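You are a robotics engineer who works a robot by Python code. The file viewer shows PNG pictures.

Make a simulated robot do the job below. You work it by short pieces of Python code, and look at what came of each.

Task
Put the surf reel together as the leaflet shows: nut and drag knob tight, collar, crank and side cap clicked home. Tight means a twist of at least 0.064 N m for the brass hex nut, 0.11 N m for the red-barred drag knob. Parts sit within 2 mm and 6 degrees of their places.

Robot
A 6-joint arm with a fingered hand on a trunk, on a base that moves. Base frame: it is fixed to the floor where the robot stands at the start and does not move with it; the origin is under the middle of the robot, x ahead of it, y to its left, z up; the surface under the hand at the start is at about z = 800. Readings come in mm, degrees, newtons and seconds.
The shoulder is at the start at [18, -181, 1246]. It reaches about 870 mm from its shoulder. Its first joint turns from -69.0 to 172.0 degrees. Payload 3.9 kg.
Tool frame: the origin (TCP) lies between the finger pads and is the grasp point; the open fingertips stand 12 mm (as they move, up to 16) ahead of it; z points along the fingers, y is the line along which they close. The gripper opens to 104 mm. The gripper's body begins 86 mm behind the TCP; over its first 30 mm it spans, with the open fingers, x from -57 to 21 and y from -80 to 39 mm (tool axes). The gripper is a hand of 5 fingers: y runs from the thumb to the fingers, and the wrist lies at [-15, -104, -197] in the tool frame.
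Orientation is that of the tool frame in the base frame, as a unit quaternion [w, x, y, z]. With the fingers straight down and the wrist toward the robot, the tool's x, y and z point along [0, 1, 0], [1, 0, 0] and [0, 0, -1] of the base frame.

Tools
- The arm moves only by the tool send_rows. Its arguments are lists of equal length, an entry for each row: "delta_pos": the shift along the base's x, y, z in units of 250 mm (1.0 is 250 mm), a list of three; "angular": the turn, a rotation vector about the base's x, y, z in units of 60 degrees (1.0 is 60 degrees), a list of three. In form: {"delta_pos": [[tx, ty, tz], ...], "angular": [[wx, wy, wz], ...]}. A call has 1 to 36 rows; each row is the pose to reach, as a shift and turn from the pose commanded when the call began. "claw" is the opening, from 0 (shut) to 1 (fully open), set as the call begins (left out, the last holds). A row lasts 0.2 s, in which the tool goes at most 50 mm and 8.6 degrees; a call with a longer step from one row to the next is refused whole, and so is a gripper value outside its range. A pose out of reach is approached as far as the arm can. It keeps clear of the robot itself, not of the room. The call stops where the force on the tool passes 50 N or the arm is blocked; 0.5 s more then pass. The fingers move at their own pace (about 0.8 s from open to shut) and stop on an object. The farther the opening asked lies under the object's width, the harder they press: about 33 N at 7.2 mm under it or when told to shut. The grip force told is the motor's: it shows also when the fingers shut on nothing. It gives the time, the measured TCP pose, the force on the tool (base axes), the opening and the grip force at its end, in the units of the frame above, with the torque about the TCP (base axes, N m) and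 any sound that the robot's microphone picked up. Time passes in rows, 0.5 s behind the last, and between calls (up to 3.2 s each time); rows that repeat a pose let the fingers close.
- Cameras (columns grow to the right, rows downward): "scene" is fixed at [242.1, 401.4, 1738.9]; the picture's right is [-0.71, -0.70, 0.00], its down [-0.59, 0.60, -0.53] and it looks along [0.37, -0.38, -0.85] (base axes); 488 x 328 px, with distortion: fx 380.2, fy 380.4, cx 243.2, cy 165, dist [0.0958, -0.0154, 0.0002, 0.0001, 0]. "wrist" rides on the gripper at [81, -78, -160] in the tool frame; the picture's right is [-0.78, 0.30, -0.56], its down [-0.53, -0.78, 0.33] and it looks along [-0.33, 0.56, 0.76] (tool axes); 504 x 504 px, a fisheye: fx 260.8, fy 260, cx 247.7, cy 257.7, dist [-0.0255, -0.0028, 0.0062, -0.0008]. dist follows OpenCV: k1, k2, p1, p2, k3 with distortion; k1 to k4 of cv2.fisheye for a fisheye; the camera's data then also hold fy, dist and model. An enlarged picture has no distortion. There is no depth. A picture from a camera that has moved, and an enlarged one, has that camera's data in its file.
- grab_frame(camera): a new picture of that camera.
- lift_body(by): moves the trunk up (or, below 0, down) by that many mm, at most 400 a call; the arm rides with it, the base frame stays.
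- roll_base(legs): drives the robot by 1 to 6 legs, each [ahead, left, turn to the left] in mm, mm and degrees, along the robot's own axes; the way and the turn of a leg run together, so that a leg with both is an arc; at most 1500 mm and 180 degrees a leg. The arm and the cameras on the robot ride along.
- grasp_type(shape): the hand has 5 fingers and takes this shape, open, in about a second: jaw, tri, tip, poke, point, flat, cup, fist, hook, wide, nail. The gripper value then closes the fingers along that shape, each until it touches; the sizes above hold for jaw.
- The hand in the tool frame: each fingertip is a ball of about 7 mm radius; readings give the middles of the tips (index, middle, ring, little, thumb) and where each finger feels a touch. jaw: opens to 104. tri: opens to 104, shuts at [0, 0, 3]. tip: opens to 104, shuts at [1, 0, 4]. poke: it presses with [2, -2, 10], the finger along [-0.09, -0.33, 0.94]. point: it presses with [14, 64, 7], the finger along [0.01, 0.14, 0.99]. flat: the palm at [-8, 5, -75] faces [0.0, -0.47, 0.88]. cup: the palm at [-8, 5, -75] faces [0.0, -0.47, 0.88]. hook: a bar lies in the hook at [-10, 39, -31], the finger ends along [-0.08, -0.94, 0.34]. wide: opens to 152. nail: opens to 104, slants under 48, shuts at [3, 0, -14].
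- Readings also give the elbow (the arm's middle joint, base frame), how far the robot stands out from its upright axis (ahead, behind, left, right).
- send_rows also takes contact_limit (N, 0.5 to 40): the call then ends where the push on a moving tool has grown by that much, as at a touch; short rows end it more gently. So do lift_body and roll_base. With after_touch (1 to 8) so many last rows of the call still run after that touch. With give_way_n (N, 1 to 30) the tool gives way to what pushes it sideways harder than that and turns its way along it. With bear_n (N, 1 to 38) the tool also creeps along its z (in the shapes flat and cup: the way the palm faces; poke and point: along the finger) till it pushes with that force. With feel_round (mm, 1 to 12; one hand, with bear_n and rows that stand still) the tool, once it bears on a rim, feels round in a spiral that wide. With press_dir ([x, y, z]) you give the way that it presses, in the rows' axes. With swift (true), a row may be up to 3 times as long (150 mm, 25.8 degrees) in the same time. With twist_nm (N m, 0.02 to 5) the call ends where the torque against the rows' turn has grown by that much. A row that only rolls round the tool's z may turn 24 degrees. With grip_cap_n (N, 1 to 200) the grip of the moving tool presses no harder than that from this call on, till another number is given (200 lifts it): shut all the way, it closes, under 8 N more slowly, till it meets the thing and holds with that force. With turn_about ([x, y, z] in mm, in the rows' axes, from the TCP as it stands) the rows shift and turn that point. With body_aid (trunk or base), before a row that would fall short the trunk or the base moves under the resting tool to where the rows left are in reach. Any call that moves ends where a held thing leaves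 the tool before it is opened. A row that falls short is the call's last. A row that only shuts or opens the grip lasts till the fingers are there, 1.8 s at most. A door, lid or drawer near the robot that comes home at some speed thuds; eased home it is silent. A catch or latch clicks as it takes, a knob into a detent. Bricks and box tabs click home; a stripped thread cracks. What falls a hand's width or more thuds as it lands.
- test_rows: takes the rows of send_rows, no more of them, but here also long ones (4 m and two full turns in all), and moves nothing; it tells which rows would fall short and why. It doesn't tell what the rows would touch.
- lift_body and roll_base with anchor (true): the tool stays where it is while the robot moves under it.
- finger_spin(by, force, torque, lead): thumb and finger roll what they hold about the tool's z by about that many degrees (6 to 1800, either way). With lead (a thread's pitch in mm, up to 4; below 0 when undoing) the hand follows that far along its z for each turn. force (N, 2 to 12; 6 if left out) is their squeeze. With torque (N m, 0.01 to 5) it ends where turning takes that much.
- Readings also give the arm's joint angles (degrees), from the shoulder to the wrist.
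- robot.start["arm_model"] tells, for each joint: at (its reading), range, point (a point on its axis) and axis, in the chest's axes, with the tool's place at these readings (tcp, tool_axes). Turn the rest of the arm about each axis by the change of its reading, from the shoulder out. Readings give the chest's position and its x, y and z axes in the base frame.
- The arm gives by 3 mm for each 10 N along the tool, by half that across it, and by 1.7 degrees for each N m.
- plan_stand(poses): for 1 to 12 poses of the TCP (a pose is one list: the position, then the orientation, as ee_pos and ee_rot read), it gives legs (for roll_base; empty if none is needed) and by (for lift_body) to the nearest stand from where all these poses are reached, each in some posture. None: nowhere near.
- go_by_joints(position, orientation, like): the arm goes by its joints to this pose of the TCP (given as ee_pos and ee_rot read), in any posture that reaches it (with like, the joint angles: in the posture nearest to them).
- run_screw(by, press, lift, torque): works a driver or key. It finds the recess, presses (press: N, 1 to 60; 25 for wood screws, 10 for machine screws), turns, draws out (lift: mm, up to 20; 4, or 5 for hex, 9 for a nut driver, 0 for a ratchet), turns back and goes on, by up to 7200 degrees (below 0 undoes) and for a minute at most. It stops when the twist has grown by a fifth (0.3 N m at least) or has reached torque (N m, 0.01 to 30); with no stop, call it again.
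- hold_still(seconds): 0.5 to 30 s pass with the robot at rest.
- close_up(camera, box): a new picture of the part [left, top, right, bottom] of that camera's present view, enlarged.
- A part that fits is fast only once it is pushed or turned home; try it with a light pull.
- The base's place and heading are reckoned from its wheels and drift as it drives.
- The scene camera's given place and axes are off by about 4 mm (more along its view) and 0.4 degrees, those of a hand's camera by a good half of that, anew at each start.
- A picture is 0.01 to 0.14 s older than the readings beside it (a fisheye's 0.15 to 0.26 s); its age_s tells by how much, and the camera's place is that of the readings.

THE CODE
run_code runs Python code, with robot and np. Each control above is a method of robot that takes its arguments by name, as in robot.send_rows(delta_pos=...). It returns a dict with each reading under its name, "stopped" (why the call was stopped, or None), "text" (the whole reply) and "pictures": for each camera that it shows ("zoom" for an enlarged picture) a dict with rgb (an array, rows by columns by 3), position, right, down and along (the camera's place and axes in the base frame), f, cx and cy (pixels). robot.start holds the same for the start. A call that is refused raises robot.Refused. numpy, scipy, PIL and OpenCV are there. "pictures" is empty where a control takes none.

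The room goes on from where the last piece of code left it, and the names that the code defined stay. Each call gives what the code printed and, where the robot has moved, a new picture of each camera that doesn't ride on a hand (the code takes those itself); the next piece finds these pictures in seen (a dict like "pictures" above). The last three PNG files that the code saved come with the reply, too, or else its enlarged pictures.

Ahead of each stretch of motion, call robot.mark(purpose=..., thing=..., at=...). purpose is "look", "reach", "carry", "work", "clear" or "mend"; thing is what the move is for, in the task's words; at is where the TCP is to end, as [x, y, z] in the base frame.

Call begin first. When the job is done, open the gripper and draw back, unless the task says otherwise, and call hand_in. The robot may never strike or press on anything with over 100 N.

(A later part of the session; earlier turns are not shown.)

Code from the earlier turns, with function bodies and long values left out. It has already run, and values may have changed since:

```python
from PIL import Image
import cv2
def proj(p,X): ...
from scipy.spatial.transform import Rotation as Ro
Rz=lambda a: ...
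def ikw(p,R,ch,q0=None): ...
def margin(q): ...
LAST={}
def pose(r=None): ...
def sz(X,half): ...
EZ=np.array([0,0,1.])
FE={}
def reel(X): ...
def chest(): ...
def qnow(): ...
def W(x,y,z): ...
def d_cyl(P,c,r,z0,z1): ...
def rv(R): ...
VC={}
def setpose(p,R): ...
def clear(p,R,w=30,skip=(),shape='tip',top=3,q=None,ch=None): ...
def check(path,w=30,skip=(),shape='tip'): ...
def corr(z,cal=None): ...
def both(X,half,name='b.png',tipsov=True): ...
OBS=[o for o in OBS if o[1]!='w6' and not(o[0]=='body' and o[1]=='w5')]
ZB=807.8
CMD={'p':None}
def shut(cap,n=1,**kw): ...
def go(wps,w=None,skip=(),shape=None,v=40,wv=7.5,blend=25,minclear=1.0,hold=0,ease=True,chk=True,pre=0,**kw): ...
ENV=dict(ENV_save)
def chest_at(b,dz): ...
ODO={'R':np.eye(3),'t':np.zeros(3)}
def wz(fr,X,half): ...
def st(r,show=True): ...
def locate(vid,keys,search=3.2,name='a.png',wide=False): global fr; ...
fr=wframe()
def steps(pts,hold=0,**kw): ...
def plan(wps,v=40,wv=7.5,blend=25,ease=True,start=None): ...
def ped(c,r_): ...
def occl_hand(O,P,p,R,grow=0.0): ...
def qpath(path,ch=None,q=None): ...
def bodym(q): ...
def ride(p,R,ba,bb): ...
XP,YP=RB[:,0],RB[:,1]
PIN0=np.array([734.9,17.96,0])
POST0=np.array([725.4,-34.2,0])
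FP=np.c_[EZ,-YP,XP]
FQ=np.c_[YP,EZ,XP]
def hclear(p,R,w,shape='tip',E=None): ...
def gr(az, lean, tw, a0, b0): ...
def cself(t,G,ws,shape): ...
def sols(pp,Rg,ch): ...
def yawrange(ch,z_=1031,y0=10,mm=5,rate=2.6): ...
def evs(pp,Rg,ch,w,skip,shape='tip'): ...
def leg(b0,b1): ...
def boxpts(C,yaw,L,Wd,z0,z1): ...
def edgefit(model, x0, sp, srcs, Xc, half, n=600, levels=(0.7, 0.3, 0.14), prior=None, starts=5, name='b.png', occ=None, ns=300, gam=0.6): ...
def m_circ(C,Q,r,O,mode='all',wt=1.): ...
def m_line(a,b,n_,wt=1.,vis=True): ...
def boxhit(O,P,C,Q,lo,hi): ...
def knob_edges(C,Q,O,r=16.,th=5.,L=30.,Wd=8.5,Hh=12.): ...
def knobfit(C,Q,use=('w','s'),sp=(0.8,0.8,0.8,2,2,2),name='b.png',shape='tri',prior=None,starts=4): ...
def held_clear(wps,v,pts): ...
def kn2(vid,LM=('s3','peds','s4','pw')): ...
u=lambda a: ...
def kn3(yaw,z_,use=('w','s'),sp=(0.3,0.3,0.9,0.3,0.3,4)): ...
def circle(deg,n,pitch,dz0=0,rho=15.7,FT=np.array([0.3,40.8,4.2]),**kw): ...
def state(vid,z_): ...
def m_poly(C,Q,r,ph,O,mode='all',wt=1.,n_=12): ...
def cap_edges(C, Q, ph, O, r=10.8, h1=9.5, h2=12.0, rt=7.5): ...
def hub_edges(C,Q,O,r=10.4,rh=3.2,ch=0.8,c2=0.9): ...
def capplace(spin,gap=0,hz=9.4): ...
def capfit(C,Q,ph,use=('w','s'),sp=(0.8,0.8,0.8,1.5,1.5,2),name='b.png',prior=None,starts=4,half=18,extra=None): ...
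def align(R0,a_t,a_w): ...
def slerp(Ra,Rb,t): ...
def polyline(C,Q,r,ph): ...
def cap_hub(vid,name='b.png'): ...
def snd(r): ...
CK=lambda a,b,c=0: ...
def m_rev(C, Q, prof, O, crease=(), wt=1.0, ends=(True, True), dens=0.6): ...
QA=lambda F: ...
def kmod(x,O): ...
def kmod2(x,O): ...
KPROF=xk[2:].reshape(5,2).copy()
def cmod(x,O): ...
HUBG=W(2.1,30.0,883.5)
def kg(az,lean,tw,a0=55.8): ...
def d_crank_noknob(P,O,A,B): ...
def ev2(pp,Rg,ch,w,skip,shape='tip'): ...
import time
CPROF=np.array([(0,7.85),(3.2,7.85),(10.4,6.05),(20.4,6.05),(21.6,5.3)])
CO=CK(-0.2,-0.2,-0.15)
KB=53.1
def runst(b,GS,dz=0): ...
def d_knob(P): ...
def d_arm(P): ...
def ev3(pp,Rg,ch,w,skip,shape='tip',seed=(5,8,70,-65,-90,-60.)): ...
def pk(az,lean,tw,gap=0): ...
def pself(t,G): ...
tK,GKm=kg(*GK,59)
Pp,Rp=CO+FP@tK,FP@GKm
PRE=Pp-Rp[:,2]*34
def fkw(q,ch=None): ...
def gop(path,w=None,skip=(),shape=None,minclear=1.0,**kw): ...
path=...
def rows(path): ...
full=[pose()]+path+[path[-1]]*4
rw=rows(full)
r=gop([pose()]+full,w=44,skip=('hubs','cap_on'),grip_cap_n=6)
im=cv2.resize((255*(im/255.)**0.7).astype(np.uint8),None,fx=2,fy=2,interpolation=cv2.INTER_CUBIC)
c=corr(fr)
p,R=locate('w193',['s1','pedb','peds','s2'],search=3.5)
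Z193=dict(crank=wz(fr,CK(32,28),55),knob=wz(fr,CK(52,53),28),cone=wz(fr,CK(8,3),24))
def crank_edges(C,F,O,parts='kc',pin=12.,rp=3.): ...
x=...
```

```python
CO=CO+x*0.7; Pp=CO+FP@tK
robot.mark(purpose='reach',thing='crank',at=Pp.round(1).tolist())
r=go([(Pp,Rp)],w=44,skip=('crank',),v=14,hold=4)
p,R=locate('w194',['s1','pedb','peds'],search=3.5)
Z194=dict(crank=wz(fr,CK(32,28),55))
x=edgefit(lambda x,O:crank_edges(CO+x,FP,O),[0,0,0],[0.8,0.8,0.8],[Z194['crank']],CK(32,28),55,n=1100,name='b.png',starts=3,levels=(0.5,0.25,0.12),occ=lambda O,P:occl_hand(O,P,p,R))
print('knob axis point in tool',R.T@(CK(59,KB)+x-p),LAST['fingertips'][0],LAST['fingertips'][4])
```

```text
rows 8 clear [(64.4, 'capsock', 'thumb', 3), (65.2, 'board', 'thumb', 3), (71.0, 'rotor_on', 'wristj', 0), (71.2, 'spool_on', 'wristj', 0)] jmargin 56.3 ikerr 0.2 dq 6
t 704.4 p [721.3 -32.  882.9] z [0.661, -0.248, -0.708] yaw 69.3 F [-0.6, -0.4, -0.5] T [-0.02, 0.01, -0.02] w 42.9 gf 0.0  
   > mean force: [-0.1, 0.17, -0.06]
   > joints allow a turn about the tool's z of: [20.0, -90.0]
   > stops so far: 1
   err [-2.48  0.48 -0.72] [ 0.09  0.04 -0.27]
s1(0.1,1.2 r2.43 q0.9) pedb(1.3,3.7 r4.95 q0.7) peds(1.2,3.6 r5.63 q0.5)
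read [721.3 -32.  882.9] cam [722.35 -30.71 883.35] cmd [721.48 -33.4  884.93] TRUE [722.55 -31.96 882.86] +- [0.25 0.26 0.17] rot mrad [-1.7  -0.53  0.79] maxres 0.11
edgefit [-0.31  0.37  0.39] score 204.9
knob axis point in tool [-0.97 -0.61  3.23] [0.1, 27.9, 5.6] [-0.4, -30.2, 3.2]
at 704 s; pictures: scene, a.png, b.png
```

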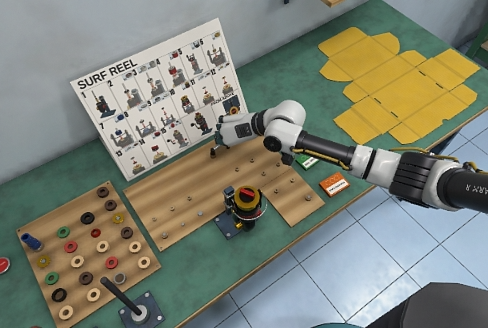

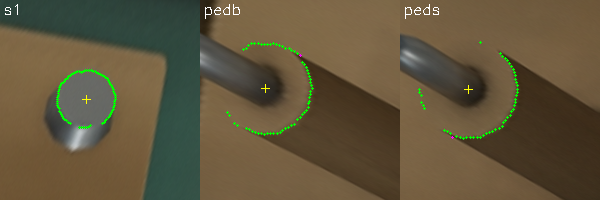

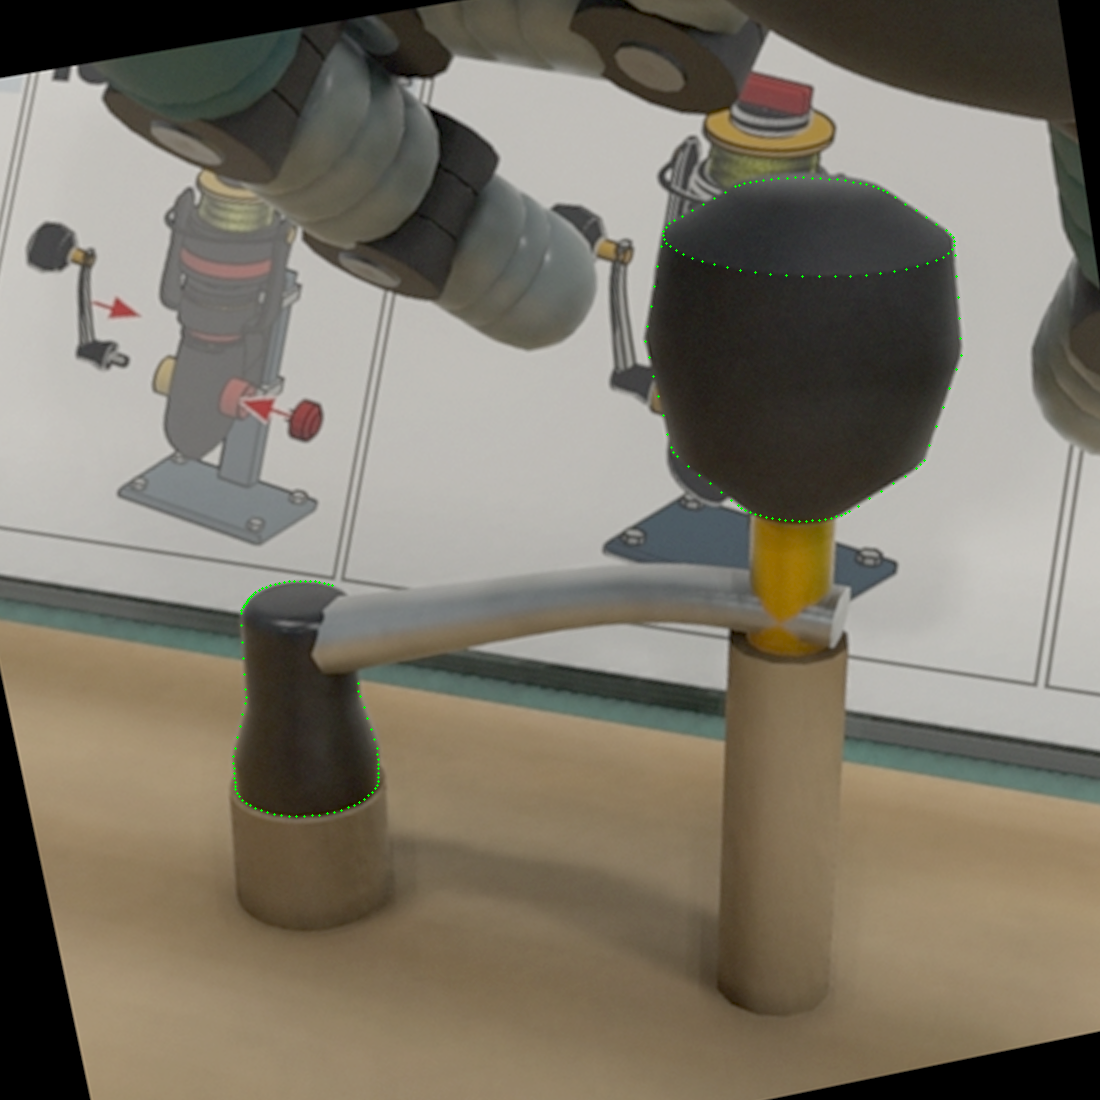

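```python
robot.mark(purpose='reach',thing='crank',at=pose()[0].round(1).tolist())
r=shut(5); r=shut(17,2); snd(r)
p,R=locate('w195',['s1','pedb','peds'],search=3.5)
def crankfit(C,F,srcs,half=55,sp=(0.8,0.8,0.8,1.2,1.2,1.2),name='b.png',parts='kc',n=1000,starts=4,Xc=None,prior=None,extra=None,levels=(0.6,0.25,0.12)):
    p,R=pose(); K=C+F@np.array([57,KB,0])
    def mk(x):
        F2=F@Ro.from_rotvec(np.radians(x[3:6])).as_matrix(); return K+x[:3]-F2@np.array([57,KB,0]),F2
    x=edgefit(lambda x,O:crank_edges(*mk(x),O,parts),np.zeros(6),sp,srcs,C+F@np.array([28,28,0]) if Xc is None else Xc,half,n=n,name=name,starts=starts,levels=levels,prior=prior,occ=lambda O,P:occl_hand(O,P,p,R)|(extra(O,P) if extra else False))
    C,F=mk(x); print('crank base',C.round(2),'a',F[:,0].round(3),'b',F[:,1].round(3),'| knob in hand',(R.T@(C+F@np.array([57,KB,0])-p)).round(2)); return C,F
C,F=crankfit(CO,FP,[wz(fr,CK(32,28),55)])
```

```text
t 706.1 p [721.1 -32.  883.1] z [0.661, -0.249, -0.708] yaw 69.2 F [0.5, -1.1, 0.1] T [0.01, 0.0, -0.01] w 23.9 gf 5.1  
   > mean force: [-0.27, 0.14, 0.03]
   > touch: [[0.8, 11.2, 5.7], -, -, -, [1.4, -15.6, 2.8]]
   > joints allow a turn about the tool's z of: [20.0, -90.0]
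   > stops so far: 1
tips [0.2, 17.4, 4.4] [-0.7, -21.6, 3.1]
t 706.9 p [722.  -31.9 883.6] z [0.662, -0.248, -0.707] yaw 69.2 F [0.4, 1.6, 1.9] T [0.07, -0.05, -0.04] w 23.0 gf 17.2  
   > mean force: [0.1, 0.24, 0.86]
   > touch: [[1.8, 12.4, 4.1], -, -, -, [1.1, -15.5, 2.9]]
   > joints allow a turn about the tool's z of: [20.0, -90.0]
   > stops so far: 1
tips [1.0, 16.4, 4.6] [0.2, -20.6, 3.1]
SOUND []
s1(1.0,-0.7 r2.43 q0.9) pedb(-0.2,-1.7 r5.00 q0.3 REJ) peds(2.7,3.8 r5.64 q0.6)
read [722.  -31.9 883.6] cam [723.15 -31.74 884.47] cmd [721.48 -33.4  884.93] TRUE [723.02 -31.45 883.4 ] +- [0.25 0.3  0.17] rot mrad [-2.75 -0.51  1.41] maxres 0.08
edgefit [ 0.19 -0.1  -0.1   0.29  0.2   0.02] score 172.5
crank base [735.12  18.22 821.79] a [-0.  0.  1.] b [-0.17 -0.98 -0.  ] | knob in hand [ 0.93 -1.52  5.63]
at 707 s; pictures: scene, a.png, b.png
```

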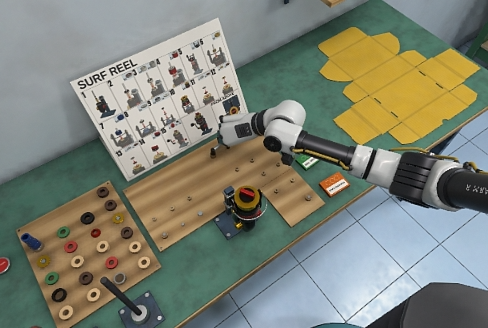

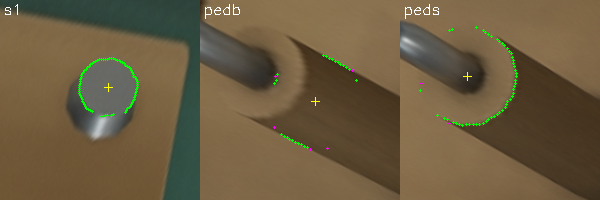

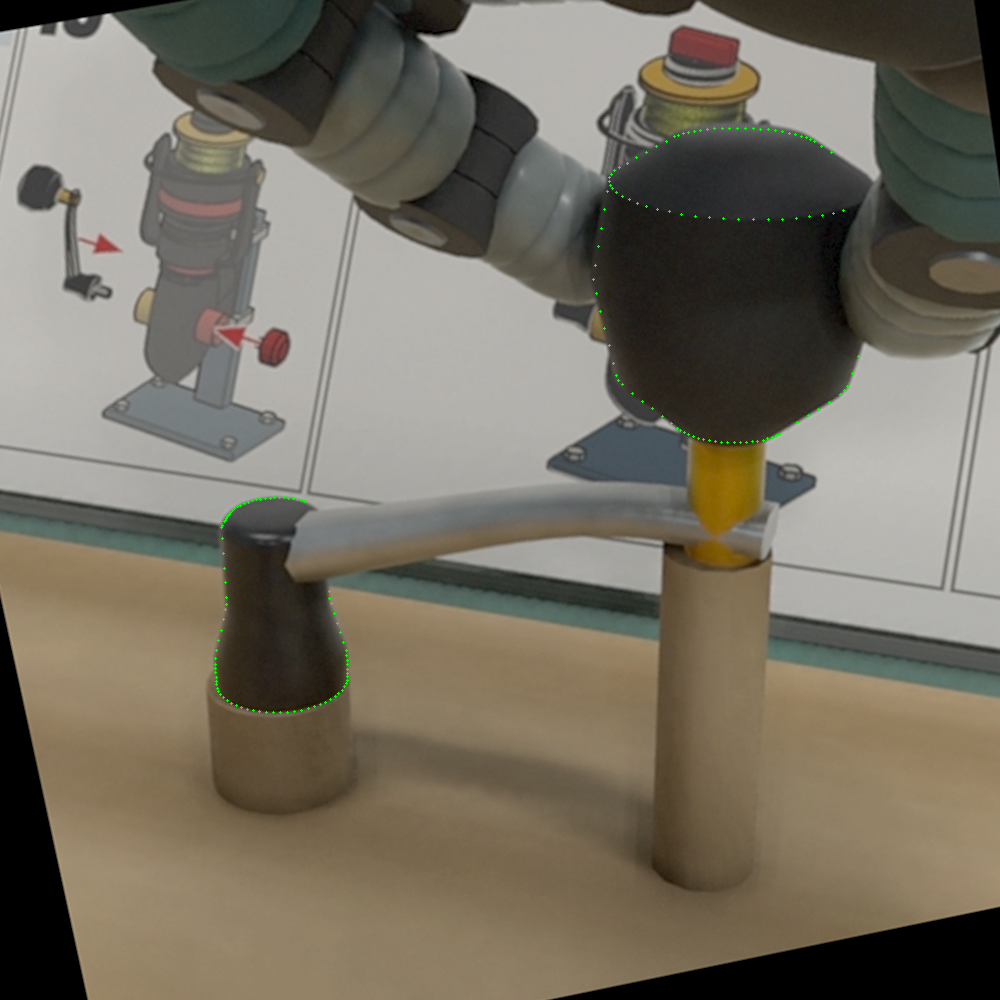

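```python
HC,HF=R.T@(C-p),R.T@F
robot.mark(purpose='carry',thing='crank',at=(p+[0,0,32]).round(1).tolist())
r=steps([EZ*k for k in (1.5,4,7,10.5,14,18,23,28,32)],hold=3,contact_limit=5); snd(r)
p,R=locate('w196',['s1','pedb','peds'],search=3.5)
C,F=crankfit(p+R@HC,R@HF,[wz(fr,p+R@(HC+HF@[24,28,0]),58)],half=58,sp=(0.6,0.6,0.6,2.5,2.5,2.5))
print(np.degrees(rv(HF.T@R.T@F)))
```

```text
t 709.5 p [720.4 -32.7 915.2] z [0.661, -0.248, -0.708] yaw 69.3 F [-0.5, 0.9, -0.2] T [0.0, -0.01, 0.02] w 22.9 gf 16.1  
   > mean force: [-0.51, -0.02, -0.4]
   > touch: [[2.8, 12.1, 4.1], -, -, -, [1.9, -15.9, 3.5]]
   > joints allow a turn about the tool's z of: [20.0, -140.0]
   > stops so far: 1
SOUND []
s1(1.1,0.3 r2.43 q0.9) pedb(-1.7,-0.8 r4.98 q0.2 REJ) peds(-0.8,1.0 r5.73 q0.2 REJ)
read [720.4 -32.7 915.2] cam [721.55 -31.71 917.68] cmd [721.48 -33.4  916.93] TRUE [721.21 -32.37 917.01] +- [0.65 0.38 0.55] rot mrad [-0.25 -0.14  0.09] maxres 0.02
edgefit [-1.9   0.28 -0.28  1.06 -0.34 -1.54] score 167.9
crank base [729.58  16.3  853.69] a [0.01 0.03 1.  ] b [-0.16 -0.99  0.03] | knob in hand [ 2.45 -1.93  4.5 ]
[ 1.06 -0.34 -1.54]
at 710 s; pictures: scene, a.png, b.png
```

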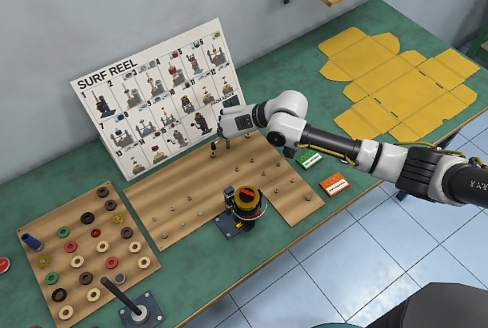

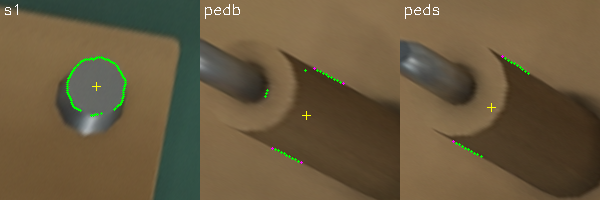

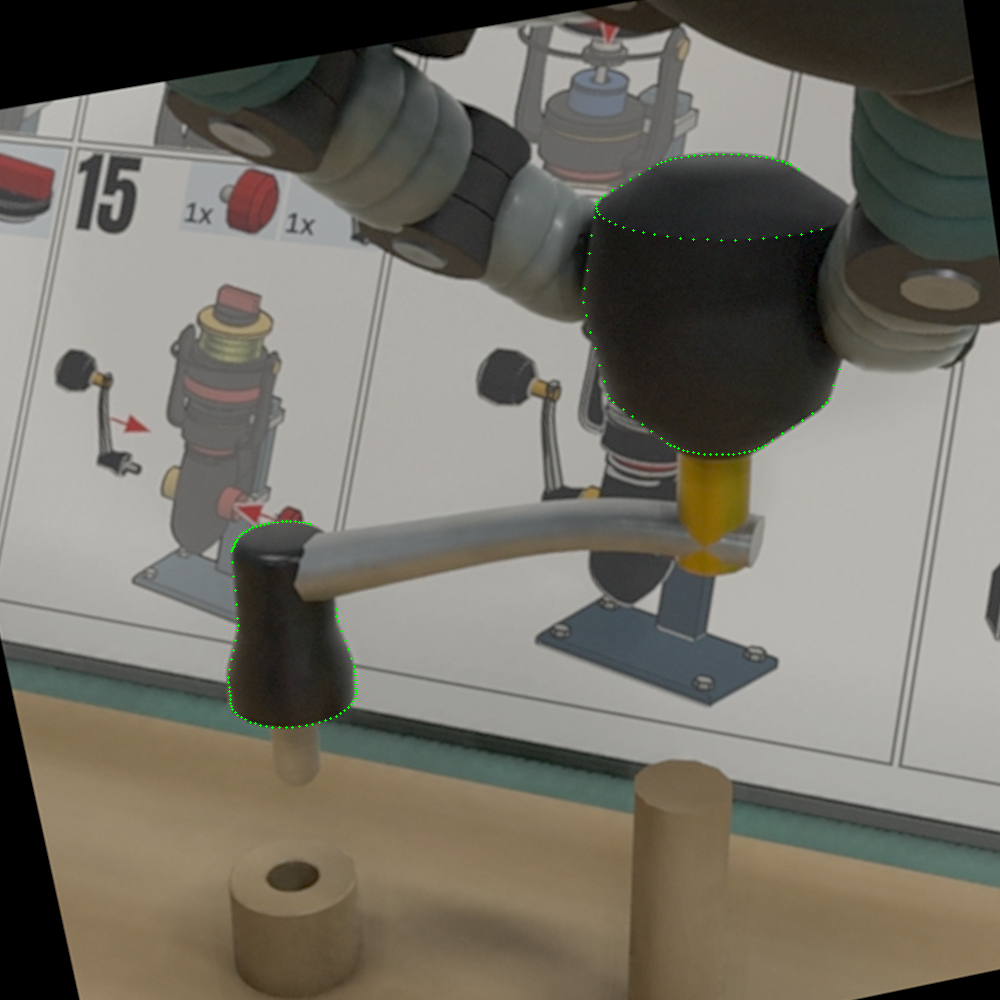

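```python
S=robot.grab_frame(camera='scene')['pictures']['scene']
zw=wz(fr,C+F[:,0]*2,24); zs=sz(C+F[:,0]*2,24)
def pinmod(x,O):
    out=m_rev(C+x[:3],QA(F),CPROF,O)
    for e in out: L=(e[0]-C)@F; e[3]=e[3]&~((L[:,1]>2)&(L[:,0]>12))
    o2=m_rev(C+x[:3],QA(F),[(-x[3],x[4]-x[5]),(-x[3]+x[5],x[4]),(-5,x[4])],O,ends=(True,False),wt=2.)
    return out+o2
xp=edgefit(pinmod,[0,0,0,10,2.9,0.8],[0.5,0.5,0.5,0.8,0.15,0.3],[zw,zs],C+F[:,0]*3,21,n=800,name='b.png',starts=4,levels=(0.4,0.2,0.1))
```

```text
edgefit [ 0.75  0.33 -0.44 12.38  2.91  1.25] score 246.2
at 710 s; pictures: b.png
```

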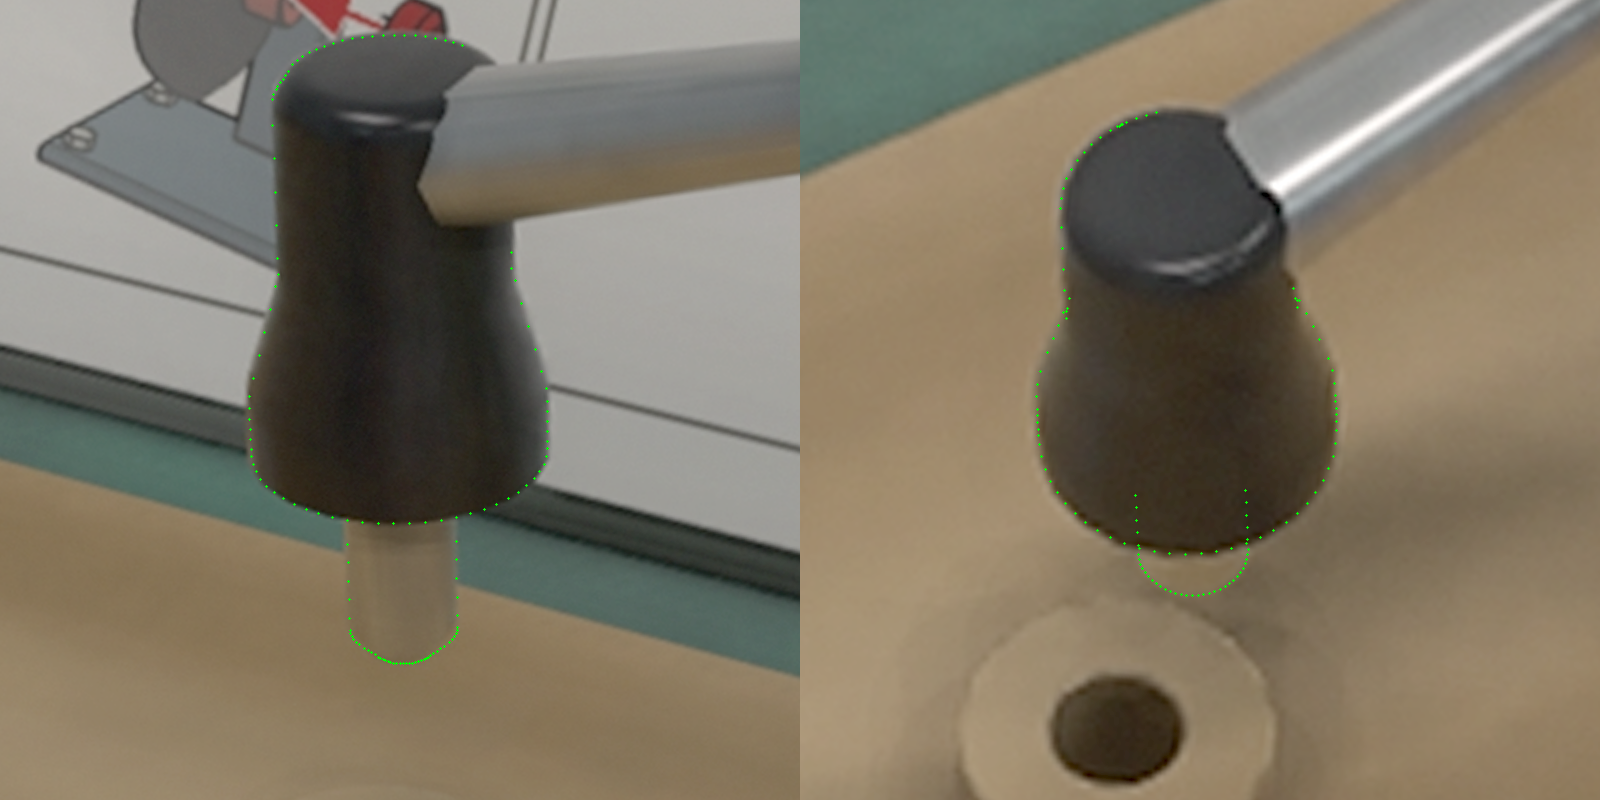

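```python
C=C+xp[:3]*0.7; HC,HF=R.T@(C-p),R.T@F
ENV.pop('crank'); ENV['sock']=lambda P:np.minimum(d_cyl(P,PIN0,8.5,ZB,822),d_cyl(P,POST0,6,ZB,849))
CPTS=np.array([(-12,0,0),(0,0,0),(0,-8,0),(0,0,8),(0,0,-8),(21,-6,0),(21,0,6),(21,0,-6),(22,20,0),(27,40,0),(27,57,0),(46,53,12),(46,53,-12),(56,53,14),(56,53,-14),(56,67,0),(69,53,0)],float)
HP=lambda:HC+CPTS@HF.T
def place(gap,dx=0,dz=0):
    Rq=FQ@HF.T; return HUBG+YP*gap+XP*dx+EZ*dz-Rq@HC,Rq
b0=np.array([-15.4,152.4,30.]); b1=np.array([-70,200,52.]); print(LAST['robot x, y, heading'],leg(b0,b1))
def sweep(V0,R0_,b0,b1,q):
    o=[]; L=leg(b0,b1); dth=np.radians(L[2])
    for f_ in np.linspace(0,1,12):
        th=dth*f_+1e-9; A=np.array([[np.sin(th),-(1-np.cos(th))],[1-np.cos(th),np.sin(th)]])/dth; d=Rz(b0[2])@np.r_[A@L[:2],0]; b=np.r_[b0[:2]+d[:2],b0[2]+np.degrees(th)]
        pp,RR=ride(V0,R0_,b0,b); cl=clear(pp,RR,26,(),'tip',1,q,chest_at(b,0))[0]; P=HP()@RR.T+pp
        o.append(min([cl]+[(round(float(f(P).min()),1),k,'held') for k,f in ENV.items()]))
    return min(o)
Pq,Rq=place(28); cands=[]
for dx,dy,dz in [(dx,dy,dz) for dx in (0,-40,-80,-110,-140) for dy in (-20,0,30) for dz in (0,40,100,160,200)]:
    V1=Pq+XP*dx+YP*dy+EZ*dz; V0,R0_=ride(V1,Rq,b1,b0); q,e=ikw(V0,R0_,chest(),np.array([18,5,64,-53,-95,-70.]))
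    if e>1 or margin(q).min()<8 or bodym(q)<4: continue
    s_=sweep(V0,R0_,b0,b1,q)
    if s_[0]>22: cands.append((np.linalg.norm(V0-p)+np.linalg.norm(V1-Pq),(dx,dy,dz),reel(V0).round(),s_,q.round(),round(bodym(q))))
for c_ in sorted(cands,key=lambda c:c[0])[:14]: print(c_)
```

```text
[-15.4, 152.5, 30.0] [-10.0, 72.2, 22.0]
at 710 s; pictures: none, as the robot has not moved
```

```python
print(ev3(Pq,Rq,chest_at(b1,0),26,()))
for dx,dy,dz in [(dx,dy,dz) for dx in (0,-80,-140) for dy in (0,30) for dz in (0,100,200)]:
    V1=Pq+XP*dx+YP*dy+EZ*dz; V0,R0_=ride(V1,Rq,b1,b0); q,e=ikw(V0,R0_,chest(),np.array([18,5,64,-53,-95,-70.]))
    print((dx,dy,dz),reel(V0).round(),q.round(),round(e,1),round(margin(q).min()),round(bodym(q)),sweep(V0,R0_,b0,b1,q))
```

```text
(22.4, 22, 13, (64.7, 'rod', 'palm'), [21, 3, 57, -56, -93, -65])
(0, 0, 0) [  76. -142.  935.] [ 22.   3.  56. -56. -92. -64.] 0.0 23 13 (-42.5, 'spool_on', 'wrist')
(0, 0, 100) [  76. -142. 1035.] [  23.    4.   74.  -57. -102.  -80.] 0.0 13 14 (-15.1, 'spool_on', 'palm')
(0, 0, 200) [  76. -142. 1135.] [  28.    5.   84.  -60. -110.  -95.] 0.1 5 15 (44.0, 'knob_on', 'held')
(0, 30, 0) [  87. -115.  935.] [ 28.   2.  48. -57. -91. -61.] 0.0 24 11 (-21.8, 'post', 'palm')
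(0, 30, 100) [  87. -115. 1035.] [  27.    2.   67.  -59. -101.  -78.] 0.0 14 12 (-3.2, 'spool_on', 'palm')
(0, 30, 200) [  87. -115. 1135.] [  33.    3.   78.  -62. -109.  -92.] 0.1 6 13 (45.8, 'rod', 'palm')
(-80, 0, 0) [   2. -112.  935.] [ 14.  -5.  67. -63. -97. -65.] 0.2 18 5 (-27.0, 'rotor_on', 'palm')
(-80, 0, 100) [   2. -112. 1035.] [  16.   -5.   83.  -67. -105.  -82.] 0.0 10 4 (-20.3, 'spool_on', 'prox2')
(-80, 0, 200) [   2. -112. 1135.] [  23.   -5.   93.  -72. -112.  -98.] 0.0 3 4 (53.3, 'knob_on', 'prox1')
(-80, 30, 0) [ 13. -85. 935.] [ 20.  -6.  60. -64. -97. -63.] 0.0 17 3 (-29.4, 'body', 'palm')
(-80, 30, 100) [  13.  -85. 1035.] [  21.   -7.   77.  -68. -105.  -79.] 0.0 10 3 (-20.0, 'spool_on', 'prox2')
(-80, 30, 200) [  13.  -85. 1135.] [  27.   -7.   87.  -73. -111.  -95.] 0.0 4 2 (47.5, 'knob_on', 'held')
(-140, 0, 0) [-54. -90. 935.] [  9. -12.  72. -70. -99. -65.] 0.0 11 -2 (4.4, 'body', 'curl3')
(-140, 0, 100) [ -54.  -90. 1035.] [  11.  -14.   88.  -76. -105.  -82.] 0.2 9 -5 (-0.5, 'spool_on', 'prox3')
(-140, 0, 200) [ -54.  -90. 1135.] [  18.  -16.   98.  -83. -110.  -99.] 0.0 5 -6 (63.0, 'knob_on', 'prox3')
(-140, 30, 0) [-43. -62. 935.] [  15.  -13.   65.  -70. -100.  -62.] 0.0 10 -3 (-12.6, 'body', 'curl3')
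(-140, 30, 100) [ -43.  -62. 1035.] [  16.  -15.   82.  -76. -106.  -79.] 0.1 8 -6 (-10.7, 'spool_on', 'prox3')
(-140, 30, 200) [ -43.  -62. 1135.] [  22.  -17.   92.  -83. -110.  -96.] 0.0 5 -7 (65.3, 'knob_on', 'prox2')
at 710 s; pictures: none, as the robot has not moved
```

```python
Rq0=Rz(-22)@Rq; print(np.degrees(np.linalg.norm(rv(Rq0@R.T))))
t0=time.time(); cands=[]
for f_ in (0.25,0.45,0.65):
  for xx in (60,110,160):
    for yy in (-100,-130,-160):
      for zz in (1040,1070,1100,1130):
        V0=W(xx,yy,zz); R0_=slerp(R,Rq0,f_); q,e=ikw(V0,R0_,chest(),qnow()*(1-f_)+f_*np.array([21,3,57,-56,-93,-65.]))
        if e>1 or margin(q).min()<10 or bodym(q)<6: continue
        s_=sweep(V0,R0_,b0,b1,q); V1,R1=ride(V0,R0_,b0,b1)
        if s_[0]>28: cands.append((round(np.linalg.norm(V0-p)+np.linalg.norm(V1-Pq)),f_,(xx,yy,zz),reel(V1).round(),s_,q.round(),round(bodym(q))))
for c_ in sorted(cands,key=lambda c:c[0])[:16]: print(c_)
print(time.time()-t0)
```

```text
90.81814772982797
(287, 0.25, (160, -130, 1040), array([  74.,  163., 1040.]), (48.6, 'post', 'held'), array([  8.,  39., 109.,  18., -78., -48.]), 47)
(287, 0.45, (160, -130, 1040), array([  74.,  163., 1040.]), (41.6, 'post', 'held'), array([ 20.,  24.,  98.,  -4., -92., -65.]), 33)
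(287, 0.65, (160, -130, 1040), array([  74.,  163., 1040.]), (39.5, 'post', 'held'), array([ 28.,  14.,  83., -25., -95., -74.]), 24)
(292, 0.25, (160, -100, 1040), array([  63.,  191., 1040.]), (52.2, 'post', 'held'), array([ 13.,  31., 106.,  12., -81., -53.]), 40)
(292, 0.45, (160, -100, 1040), array([  63.,  191., 1040.]), (39.1, 'rod', 'palm'), array([ 24.,  18.,  95., -10., -92., -67.]), 27)
(294, 0.25, (160, -160, 1040), array([  85.,  136., 1040.]), (46.1, 'post', 'held'), array([  1.,  49., 111.,  24., -72., -41.]), 51)
(294, 0.45, (160, -160, 1040), array([  85.,  136., 1040.]), (40.1, 'post', 'held'), array([ 16.,  30., 101.,   2., -91., -62.]), 39)
(294, 0.65, (160, -160, 1040), array([  85.,  136., 1040.]), (38.9, 'post', 'held'), array([ 24.,  19.,  87., -21., -95., -74.]), 28)
(336, 0.25, (160, -130, 1070), array([  74.,  163., 1070.]), (67.0, 'post', 'held'), array([ 10.,  42., 111.,  21., -82., -47.]), 51)
(336, 0.45, (160, -130, 1070), array([  74.,  163., 1070.]), (61.7, 'post', 'held'), array([ 23.,  24., 100.,  -3., -96., -66.]), 34)
(336, 0.65, (160, -130, 1070), array([  74.,  163., 1070.]), (57.2, 'rod', 'palm'), array([ 30.,  15.,  86., -25., -98., -77.]), 24)
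(341, 0.25, (160, -100, 1070), array([  63.,  191., 1070.]), (63.0, 'rod', 'prox0'), array([ 16.,  33., 109.,  14., -85., -52.]), 42)
(341, 0.45, (160, -100, 1070), array([  63.,  191., 1070.]), (43.5, 'rod', 'palm'), array([ 26.,  19.,  97.,  -9., -96., -68.]), 28)
(341, 0.65, (160, -100, 1070), array([  63.,  191., 1070.]), (30.1, 'rod', 'palm'), array([ 33.,  11.,  81., -29., -97., -76.]), 20)
(343, 0.25, (160, -160, 1070), array([  85.,  136., 1070.]), (65.3, 'post', 'held'), array([  2.,  54., 113.,  28., -74., -39.]), 55)
(343, 0.45, (160, -160, 1070), array([  85.,  136., 1070.]), (60.6, 'post', 'held'), array([ 18.,  31., 104.,   3., -96., -63.]), 41)
3.7533888816833496
at 710 s; pictures: none, as the robot has not moved
```

```python
V0=W(160,-140,1048); R0_=slerp(R,Rq0,0.45); q,e=ikw(V0,R0_,chest(),np.array([18,27,100,0,-92,-63.])); print(q,e,sweep(V0,R0_,b0,b1,q))
wps=[(V0,R0_)]; print(held_clear(wps,26,HP()))
robot.mark(purpose='carry',thing='crank',at=ride(V0,R0_,b0,b1)[0].round(1).tolist())
r=go(wps,v=26,wv=6)
assert r['stopped'] is None and r['gripper_width']>18
r=st(robot.roll_base(legs=[leg(b0,b1)])); CMD['p']=np.array(r['ee_pos']); print(r['robot x, y, heading'],r['stands out'],r['fingertips'][0],r['fingertips'][4]); snd(r)
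S=robot.grab_frame(camera='scene')['pictures']['scene']
p,R=locate('w197',[],search=3,wide=True)
def showlm(name='a.png'):
    im=np.asarray(fr['rgb']).astype(np.uint8); im=cv2.resize((255*(im/255.)**0.7).astype(np.uint8),None,fx=2,fy=2,interpolation=cv2.INTER_CUBIC); c=corr(fr)
    for k in ['s1','s2','s3','s4','pr','pedb','peds','pw']:
        u_=(proj(c,FE[k][:3])[0]+0.5)*2; cv2.circle(im,tuple(np.round(u_).astype(int)),9,(255,255,0),1); cv2.putText(im,k,tuple(np.round(u_).astype(int)+8),0,0.6,(255,255,0))
    Image.fromarray(im).save(name)
showlm()
```

```text
[ 19.27  25.86  99.87  -1.81 -93.06 -64.15] 0.17506538490424203 (46.6, 'post', 'held')
[(37.5, 'sock'), (49.9, 'sock')]
rows 9 clear [(63.3, 'sock', 'fing0', 0), (80.2, 'spool_on', 'wristj', 1), (82.0, 'knob_on', 'wristj', 2), (85.3, 'rotor_on', 'wristj', 1)] jmargin 22.0 ikerr 0.2 dq 9
t 711.7 p [ 631.5  -46.7 1046.4] z [0.431, -0.744, -0.51] yaw 59.6 F [0.8, -0.1, -0.9] T [0.01, -0.01, 0.0] w 21.9 gf 16.4  
   > touch: [[2.7, 12.1, 3.9], -, -, -, [4.3, -15.3, 2.3]]
   > joints allow a turn about the tool's z of: [210.0, -50.0]
   > stops so far: 1
   err [ 0.43 -1.81 -1.6 ] [0.08 0.11 0.1 ]
t 713.4 p [ 606.6  253.7 1048. ] z [0.671, -0.535, -0.513] yaw 81.3 F [1.4, -0.3, -0.1] T [0.0, 0.03, 0.05] w 22.0 gf 16.6  
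   > touch: [[3.4, 13.3, 3.9], -, -, -, [3.0, -15.5, 3.1]]
   > stops so far: 1
[-75.8, 192.4, 51.8] [527.0, 326.0, 284.0, 523.0] [3.3, 15.7, 3.2] [3.3, -19.9, 2.5]
SOUND []
read [ 606.6  253.7 1048. ] cam [ 605.82  254.24 1047.77] cmd [ 606.6  253.7 1048. ] TRUE [ 606.21  253.97 1047.88] +- [7.07 7.07 0.78] rot mrad [0. 0. 0.] maxres None
at 713 s; pictures: scene, a.png
```

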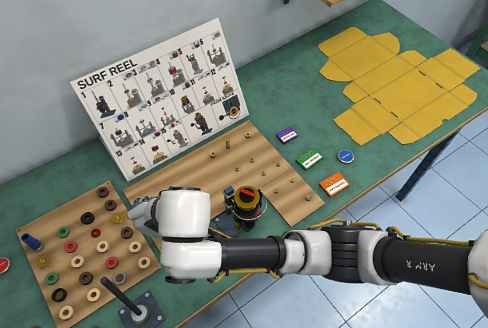

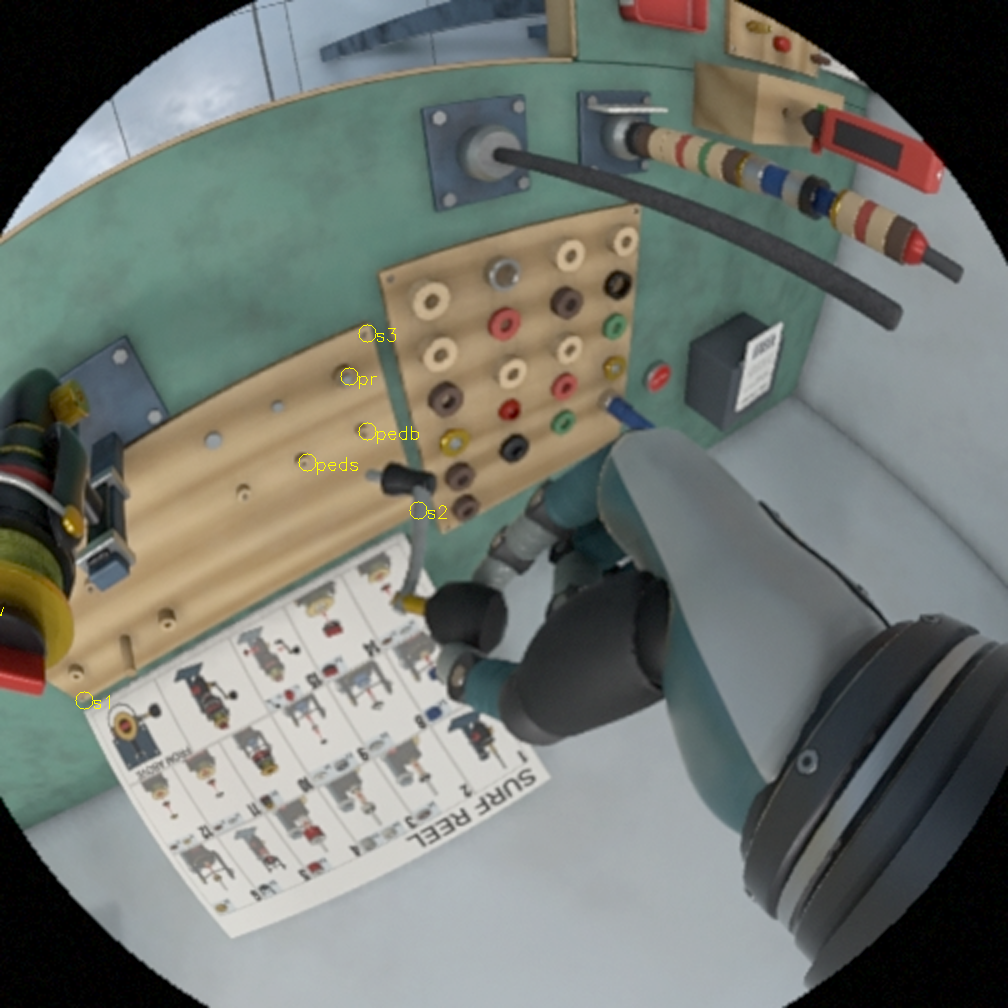

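```python
p,R=locate('w197',['s1','s3','pr','pedb','peds'],search=6,wide=True)
C,F=crankfit(p+R@HC,R@HF,[wz(fr,p+R@(HC+HF@[24,28,0]),62)],half=62,sp=(1.5,1.5,1.5,5,5,4),starts=8,levels=(1.2,0.4,0.14))
print(np.degrees(rv(HF.T@R.T@F)))
```

```text
s1(-1.4,-0.0 r2.42 q0.7) s3(1.4,-2.6 r2.90 q1.0) pr(1.2,-2.4 r8.20 q0.8) pedb(1.0,-2.5 r4.87 q0.8) peds(-5.4,-1.5 r5.47 q0.6)
read [ 606.21  253.97 1047.88] cam [ 605.82  254.24 1047.77] cmd [ 606.6  253.7 1048. ] TRUE [ 603.73  256.94 1049.12] +- [0.52 0.43 0.59] rot mrad [-1.77 -0.78  3.09] maxres 4.14
edgefit [-1.59 -0.36 -0.15 -3.66 -0.83  2.95] score 201.8
crank base [598.99 257.82 968.49] a [0.06 0.62 0.78] b [ 0.03 -0.78  0.62] | knob in hand [ 3.75 -1.89  4.2 ]
[-3.66 -0.83  2.95]
at 713 s; pictures: a.png, b.png
```

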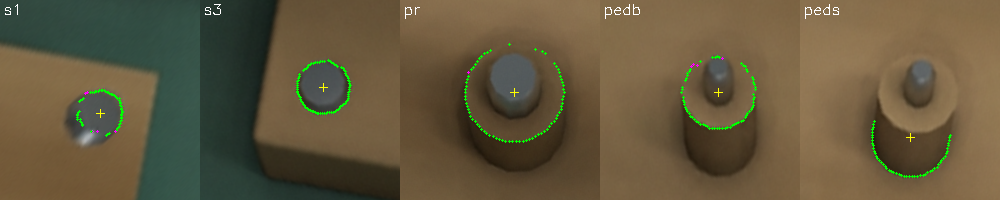

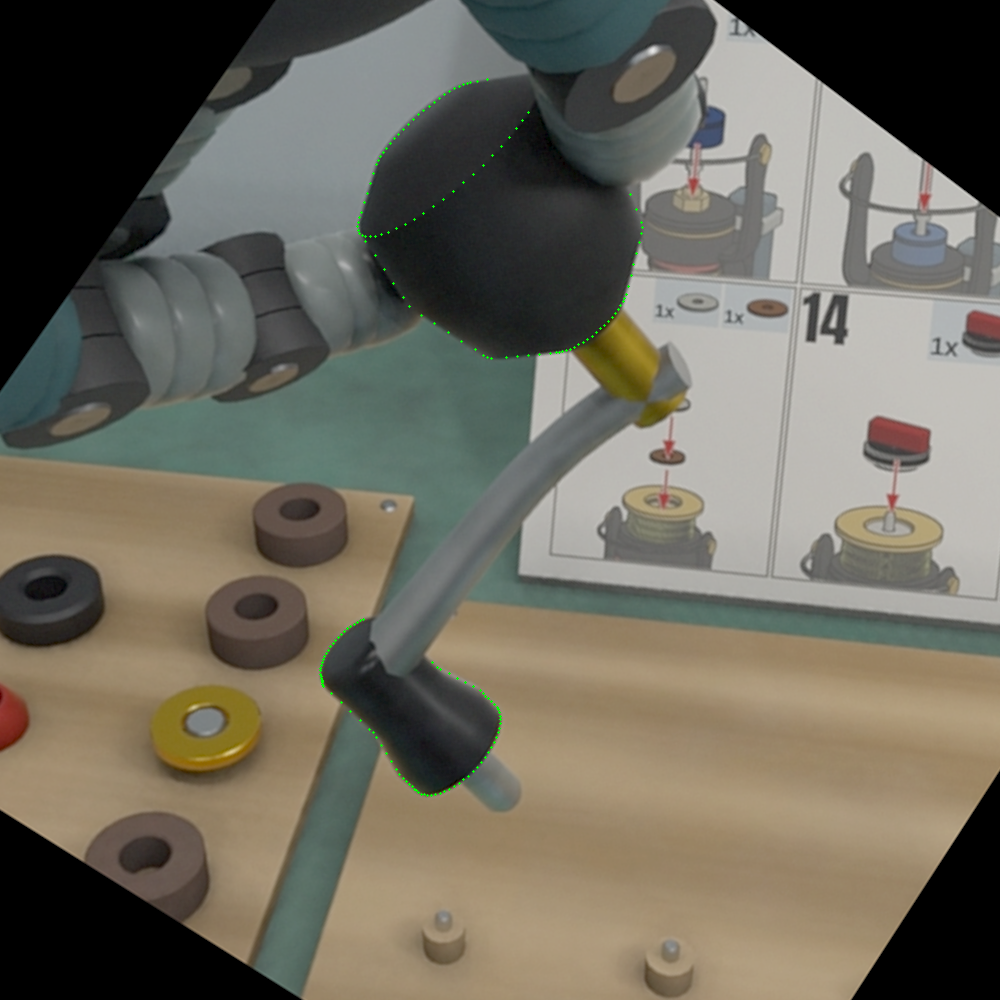

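```python
HC,HF=R.T@(C-p),R.T@F
OBS[:]=[o for o in OBS if not(o[1]=='w197')]
setpose(np.array([606.21,253.97,1047.88]),fr['tool'][1])
p,R=locate('w197',['s1','s3','pr','pedb'],search=6,wide=True)
print(ODO)
Pq,Rq=place(28); print(ev3(Pq,Rq,chest(),26,()),ev3(*place(0),chest(),26,()))
wps=[(Pq+YP*22+EZ*25,slerp(R,Rq,0.8),40),(Pq,Rq)]
print(held_clear(wps,26,HP())); check(plan(wps,26,6),26); print(np.round(qpath(plan(wps,26,6))))
```

```text
s1(-1.4,-0.0 r2.38 q0.6) s3(1.4,-2.6 r2.90 q1.0) pr(1.2,-2.4 r8.19 q0.8) pedb(-5.5,-2.8 r4.82 q0.6)
read [ 606.21  253.97 1047.88] cam [ 605.82  254.24 1047.77] cmd [ 606.6  253.7 1048. ] TRUE [ 603.16  256.5  1049.73] +- [0.56 0.44 0.63] rot mrad [-0.02 -1.8   3.64] maxres 3.92
{'R': array([[1., 0., 0.],
       [0., 1., 0.],
       [0., 0., 1.]]), 't': array([0., 1., 0.])}
(21.5, 22, 13, (63.3, 'rod', 'palm'), [23, 3, 55, -55, -93, -69]) (20.8, 21, 14, (42.0, 'rotor_on', 'thumb'), [18, 5, 62, -54, -94, -71])
[(16.0, 'hubs'), (22.0, 'hubs')]
rows 11 clear [(48.3, 'rod', 'palm', 6), (70.0, 'rotor_on', 'thumb', 10), (74.5, 'board', 'prox0', 10), (81.5, 'spool_on', 'thumb', 10)] jmargin 19.8 ikerr 0.2 dq 8
[[ 20.  24.  99.  -5. -94. -66.]
 [ 21.  19.  96. -13. -95. -70.]
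 [ 21.  15.  92. -20. -95. -72.]
 [ 21.  12.  88. -27. -95. -74.]
 [ 22.   9.  83. -34. -95. -74.]
 [ 22.   6.  78. -40. -94. -74.]
 [ 22.   4.  72. -45. -94. -73.]
 [ 22.   3.  66. -50. -94. -72.]
 [ 23.   3.  61. -53. -94. -71.]
 [ 23.   3.  57. -54. -94. -69.]
 [ 23.   3.  55. -55. -93. -69.]]
at 713 s; pictures: a.png
```

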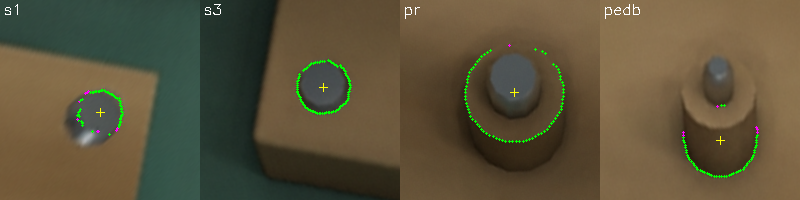

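```python
OBS[:]=[o for o in OBS if not(o[1]=='w197')]
rd=np.array([606.21,253.97,1047.88]); setpose(rd,fr['tool'][1])
p,R=locate('w197',['s1','s3','pr'],search=5,wide=True,name=None)
# fold the offset into the odometry correction
yawc=np.degrees(VC['w197'][5]/1000); Q_=Rz(yawc); dT=p-Q_@rd; dT[2]=0; print(yawc,dT,p-rd)
ODO['t']=Q_@ODO['t']+dT; ODO['R']=Q_@ODO['R']
LAST['chest position']=list(Q_@np.array(LAST['chest position'])+dT); LAST['chest axes']=(np.array(LAST['chest axes'])@Q_.T).tolist(); CMD['p']=p.copy()
Pq,Rq=place(28); wps=[(Pq+YP*22+EZ*25,slerp(R,Rq,0.8),40),(Pq,Rq)]
robot.mark(purpose='carry',thing='crank',at=Pq.round(1).tolist())
r=go(wps,v=24,wv=5.5,hold=5); print(r['fingertips'][0],r['fingertips'][4])
S=robot.grab_frame(camera='scene')['pictures']['scene']
p,R=locate('w198',[],search=3); showlm()
both(HUBG+YP*25,45,'b.png',tipsov=False)
```

```text
s1(-1.4,-0.0 r2.39 q0.7) s3(1.4,-2.6 r2.90 q1.0) pr(1.2,-2.4 r8.20 q0.8)
Traceback (most recent call last):
  File "code439", line 3, in <module>
    p,R=locate('w197',['s1','s3','pr'],search=5,wide=True,name=None)
        ~~~~~~^^^^^^^^^^^^^^^^^^^^^^^^^^^^^^^^^^^^^^^^^^^^^^^^^^^^^^
  File "code120", line 27, in locate
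    if keys: observe(fr,vid,keys,search=search,name=name)
             ~~~~~~~^^^^^^^^^^^^^^^^^^^^^^^^^^^^^^^^^^^^^
  File "code49", line 14, in observe
    if vs: sheet(vs,min(8,len(vs)),name)
           ~~~~~^^^^^^^^^^^^^^^^^^^^^^^^
  File "code6", line 18, in sheet
    Image.fromarray(o).save(name)
    ~~~~~~~~~~~~~~~~~~~~~~~^^^^^^
ValueError: unknown file extension:
at 713 s; pictures: 2684_zoom.png, 2685_zoom.png, 2686_zoom.png
```

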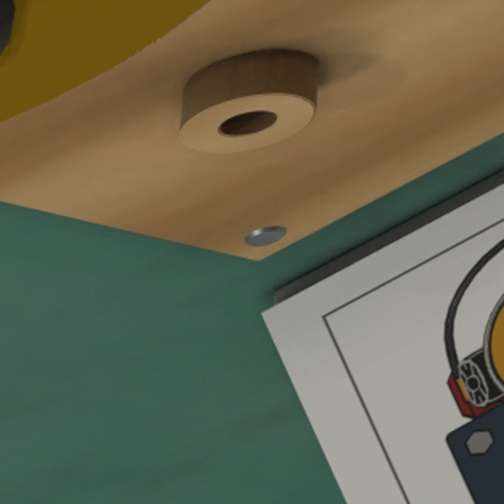

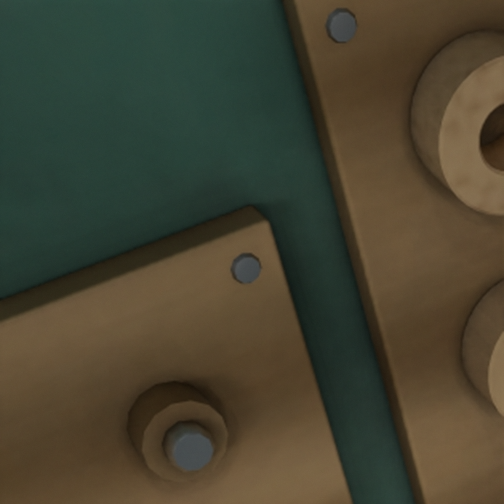

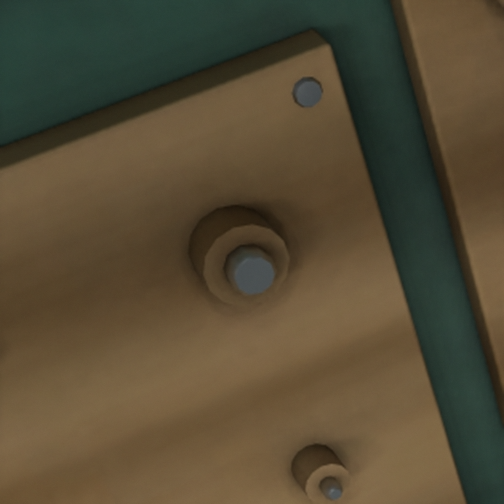

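```python
OBS[:]=[o for o in OBS if not(o[1]=='w197')]
rd=np.array([606.21,253.97,1047.88]); setpose(rd,fr['tool'][1])
p,R=locate('w197',['s1','s3','pr'],search=5,wide=True)
yawc=np.degrees(VC['w197'][5]/1000); Q_=Rz(yawc); dT=p-Q_@rd; dT[2]=0; print(yawc,dT,p-rd)
assert np.linalg.norm(p-rd)<8
ODO['t']=Q_@ODO['t']+dT; ODO['R']=Q_@ODO['R']
LAST['chest position']=list(Q_@np.array(LAST['chest position'])+dT); LAST['chest axes']=(np.array(LAST['chest axes'])@Q_.T).tolist(); CMD['p']=p.copy()
Pq,Rq=place(28); wps=[(Pq+YP*22+EZ*25,slerp(R,Rq,0.8),40),(Pq,Rq)]
robot.mark(purpose='carry',thing='crank',at=Pq.round(1).tolist())
r=go(wps,v=24,wv=5.5,hold=5); print(r['fingertips'][0],r['fingertips'][4])
S=robot.grab_frame(camera='scene')['pictures']['scene']
p,R=locate('w198',[],search=3); showlm()
both(HUBG+YP*25,45,'b.png',tipsov=False)
```

```text
s1(-1.5,0.1 r2.50 q0.6) s3(1.4,-2.6 r2.91 q1.0) pr(1.2,-2.4 r8.20 q0.8)
read [ 606.21  253.97 1047.88] cam [ 605.82  254.24 1047.77] cmd [ 606.6  253.7 1048. ] TRUE [ 603.7   257.   1049.02] +- [0.54 0.47 0.64] rot mrad [-2.02 -0.62  3.03] maxres 0.1
0.17368952512976354 [-1.73  1.19  0.  ] [-2.51  3.03  1.14]
rows 17 clear [(48.0, 'rod', 'palm', 6), (69.9, 'rotor_on', 'thumb', 11), (74.5, 'board', 'prox0', 11), (81.5, 'spool_on', 'thumb', 11)] jmargin 19.9 ikerr 0.2 dq 7
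t 716.9 p [519.84 239.68 933.1 ] z [0.575, -0.81, 0.113] yaw -17.4 F [-0.1, 1.1, -0.2] T [-0.02, 0.0, 0.05] w 22.0 gf 16.9  
   > mean force: [0.02, -0.29, -0.48]
   > touch: [[3.7, 12.3, 4.1], -, -, -, [3.0, -14.1, 2.9]]
   > joints allow a turn about the tool's z of: [130.0, -40.0]
   > stops so far: 1
   err [-2.81 -0.25 -1.46] [ 0.11 -0.1  -0.12]
[3.3, 15.7, 3.2] [1.9, -20.1, 3.6]
read [519.84 239.68 933.1 ] cam [520.33 238.56 934.14] cmd [522.65 239.93 934.56] TRUE [520.09 239.12 933.62] +- [0.79 0.82 0.81] rot mrad [0. 0. 0.] maxres None
at 717 s; pictures: scene, a.png, b.png
```

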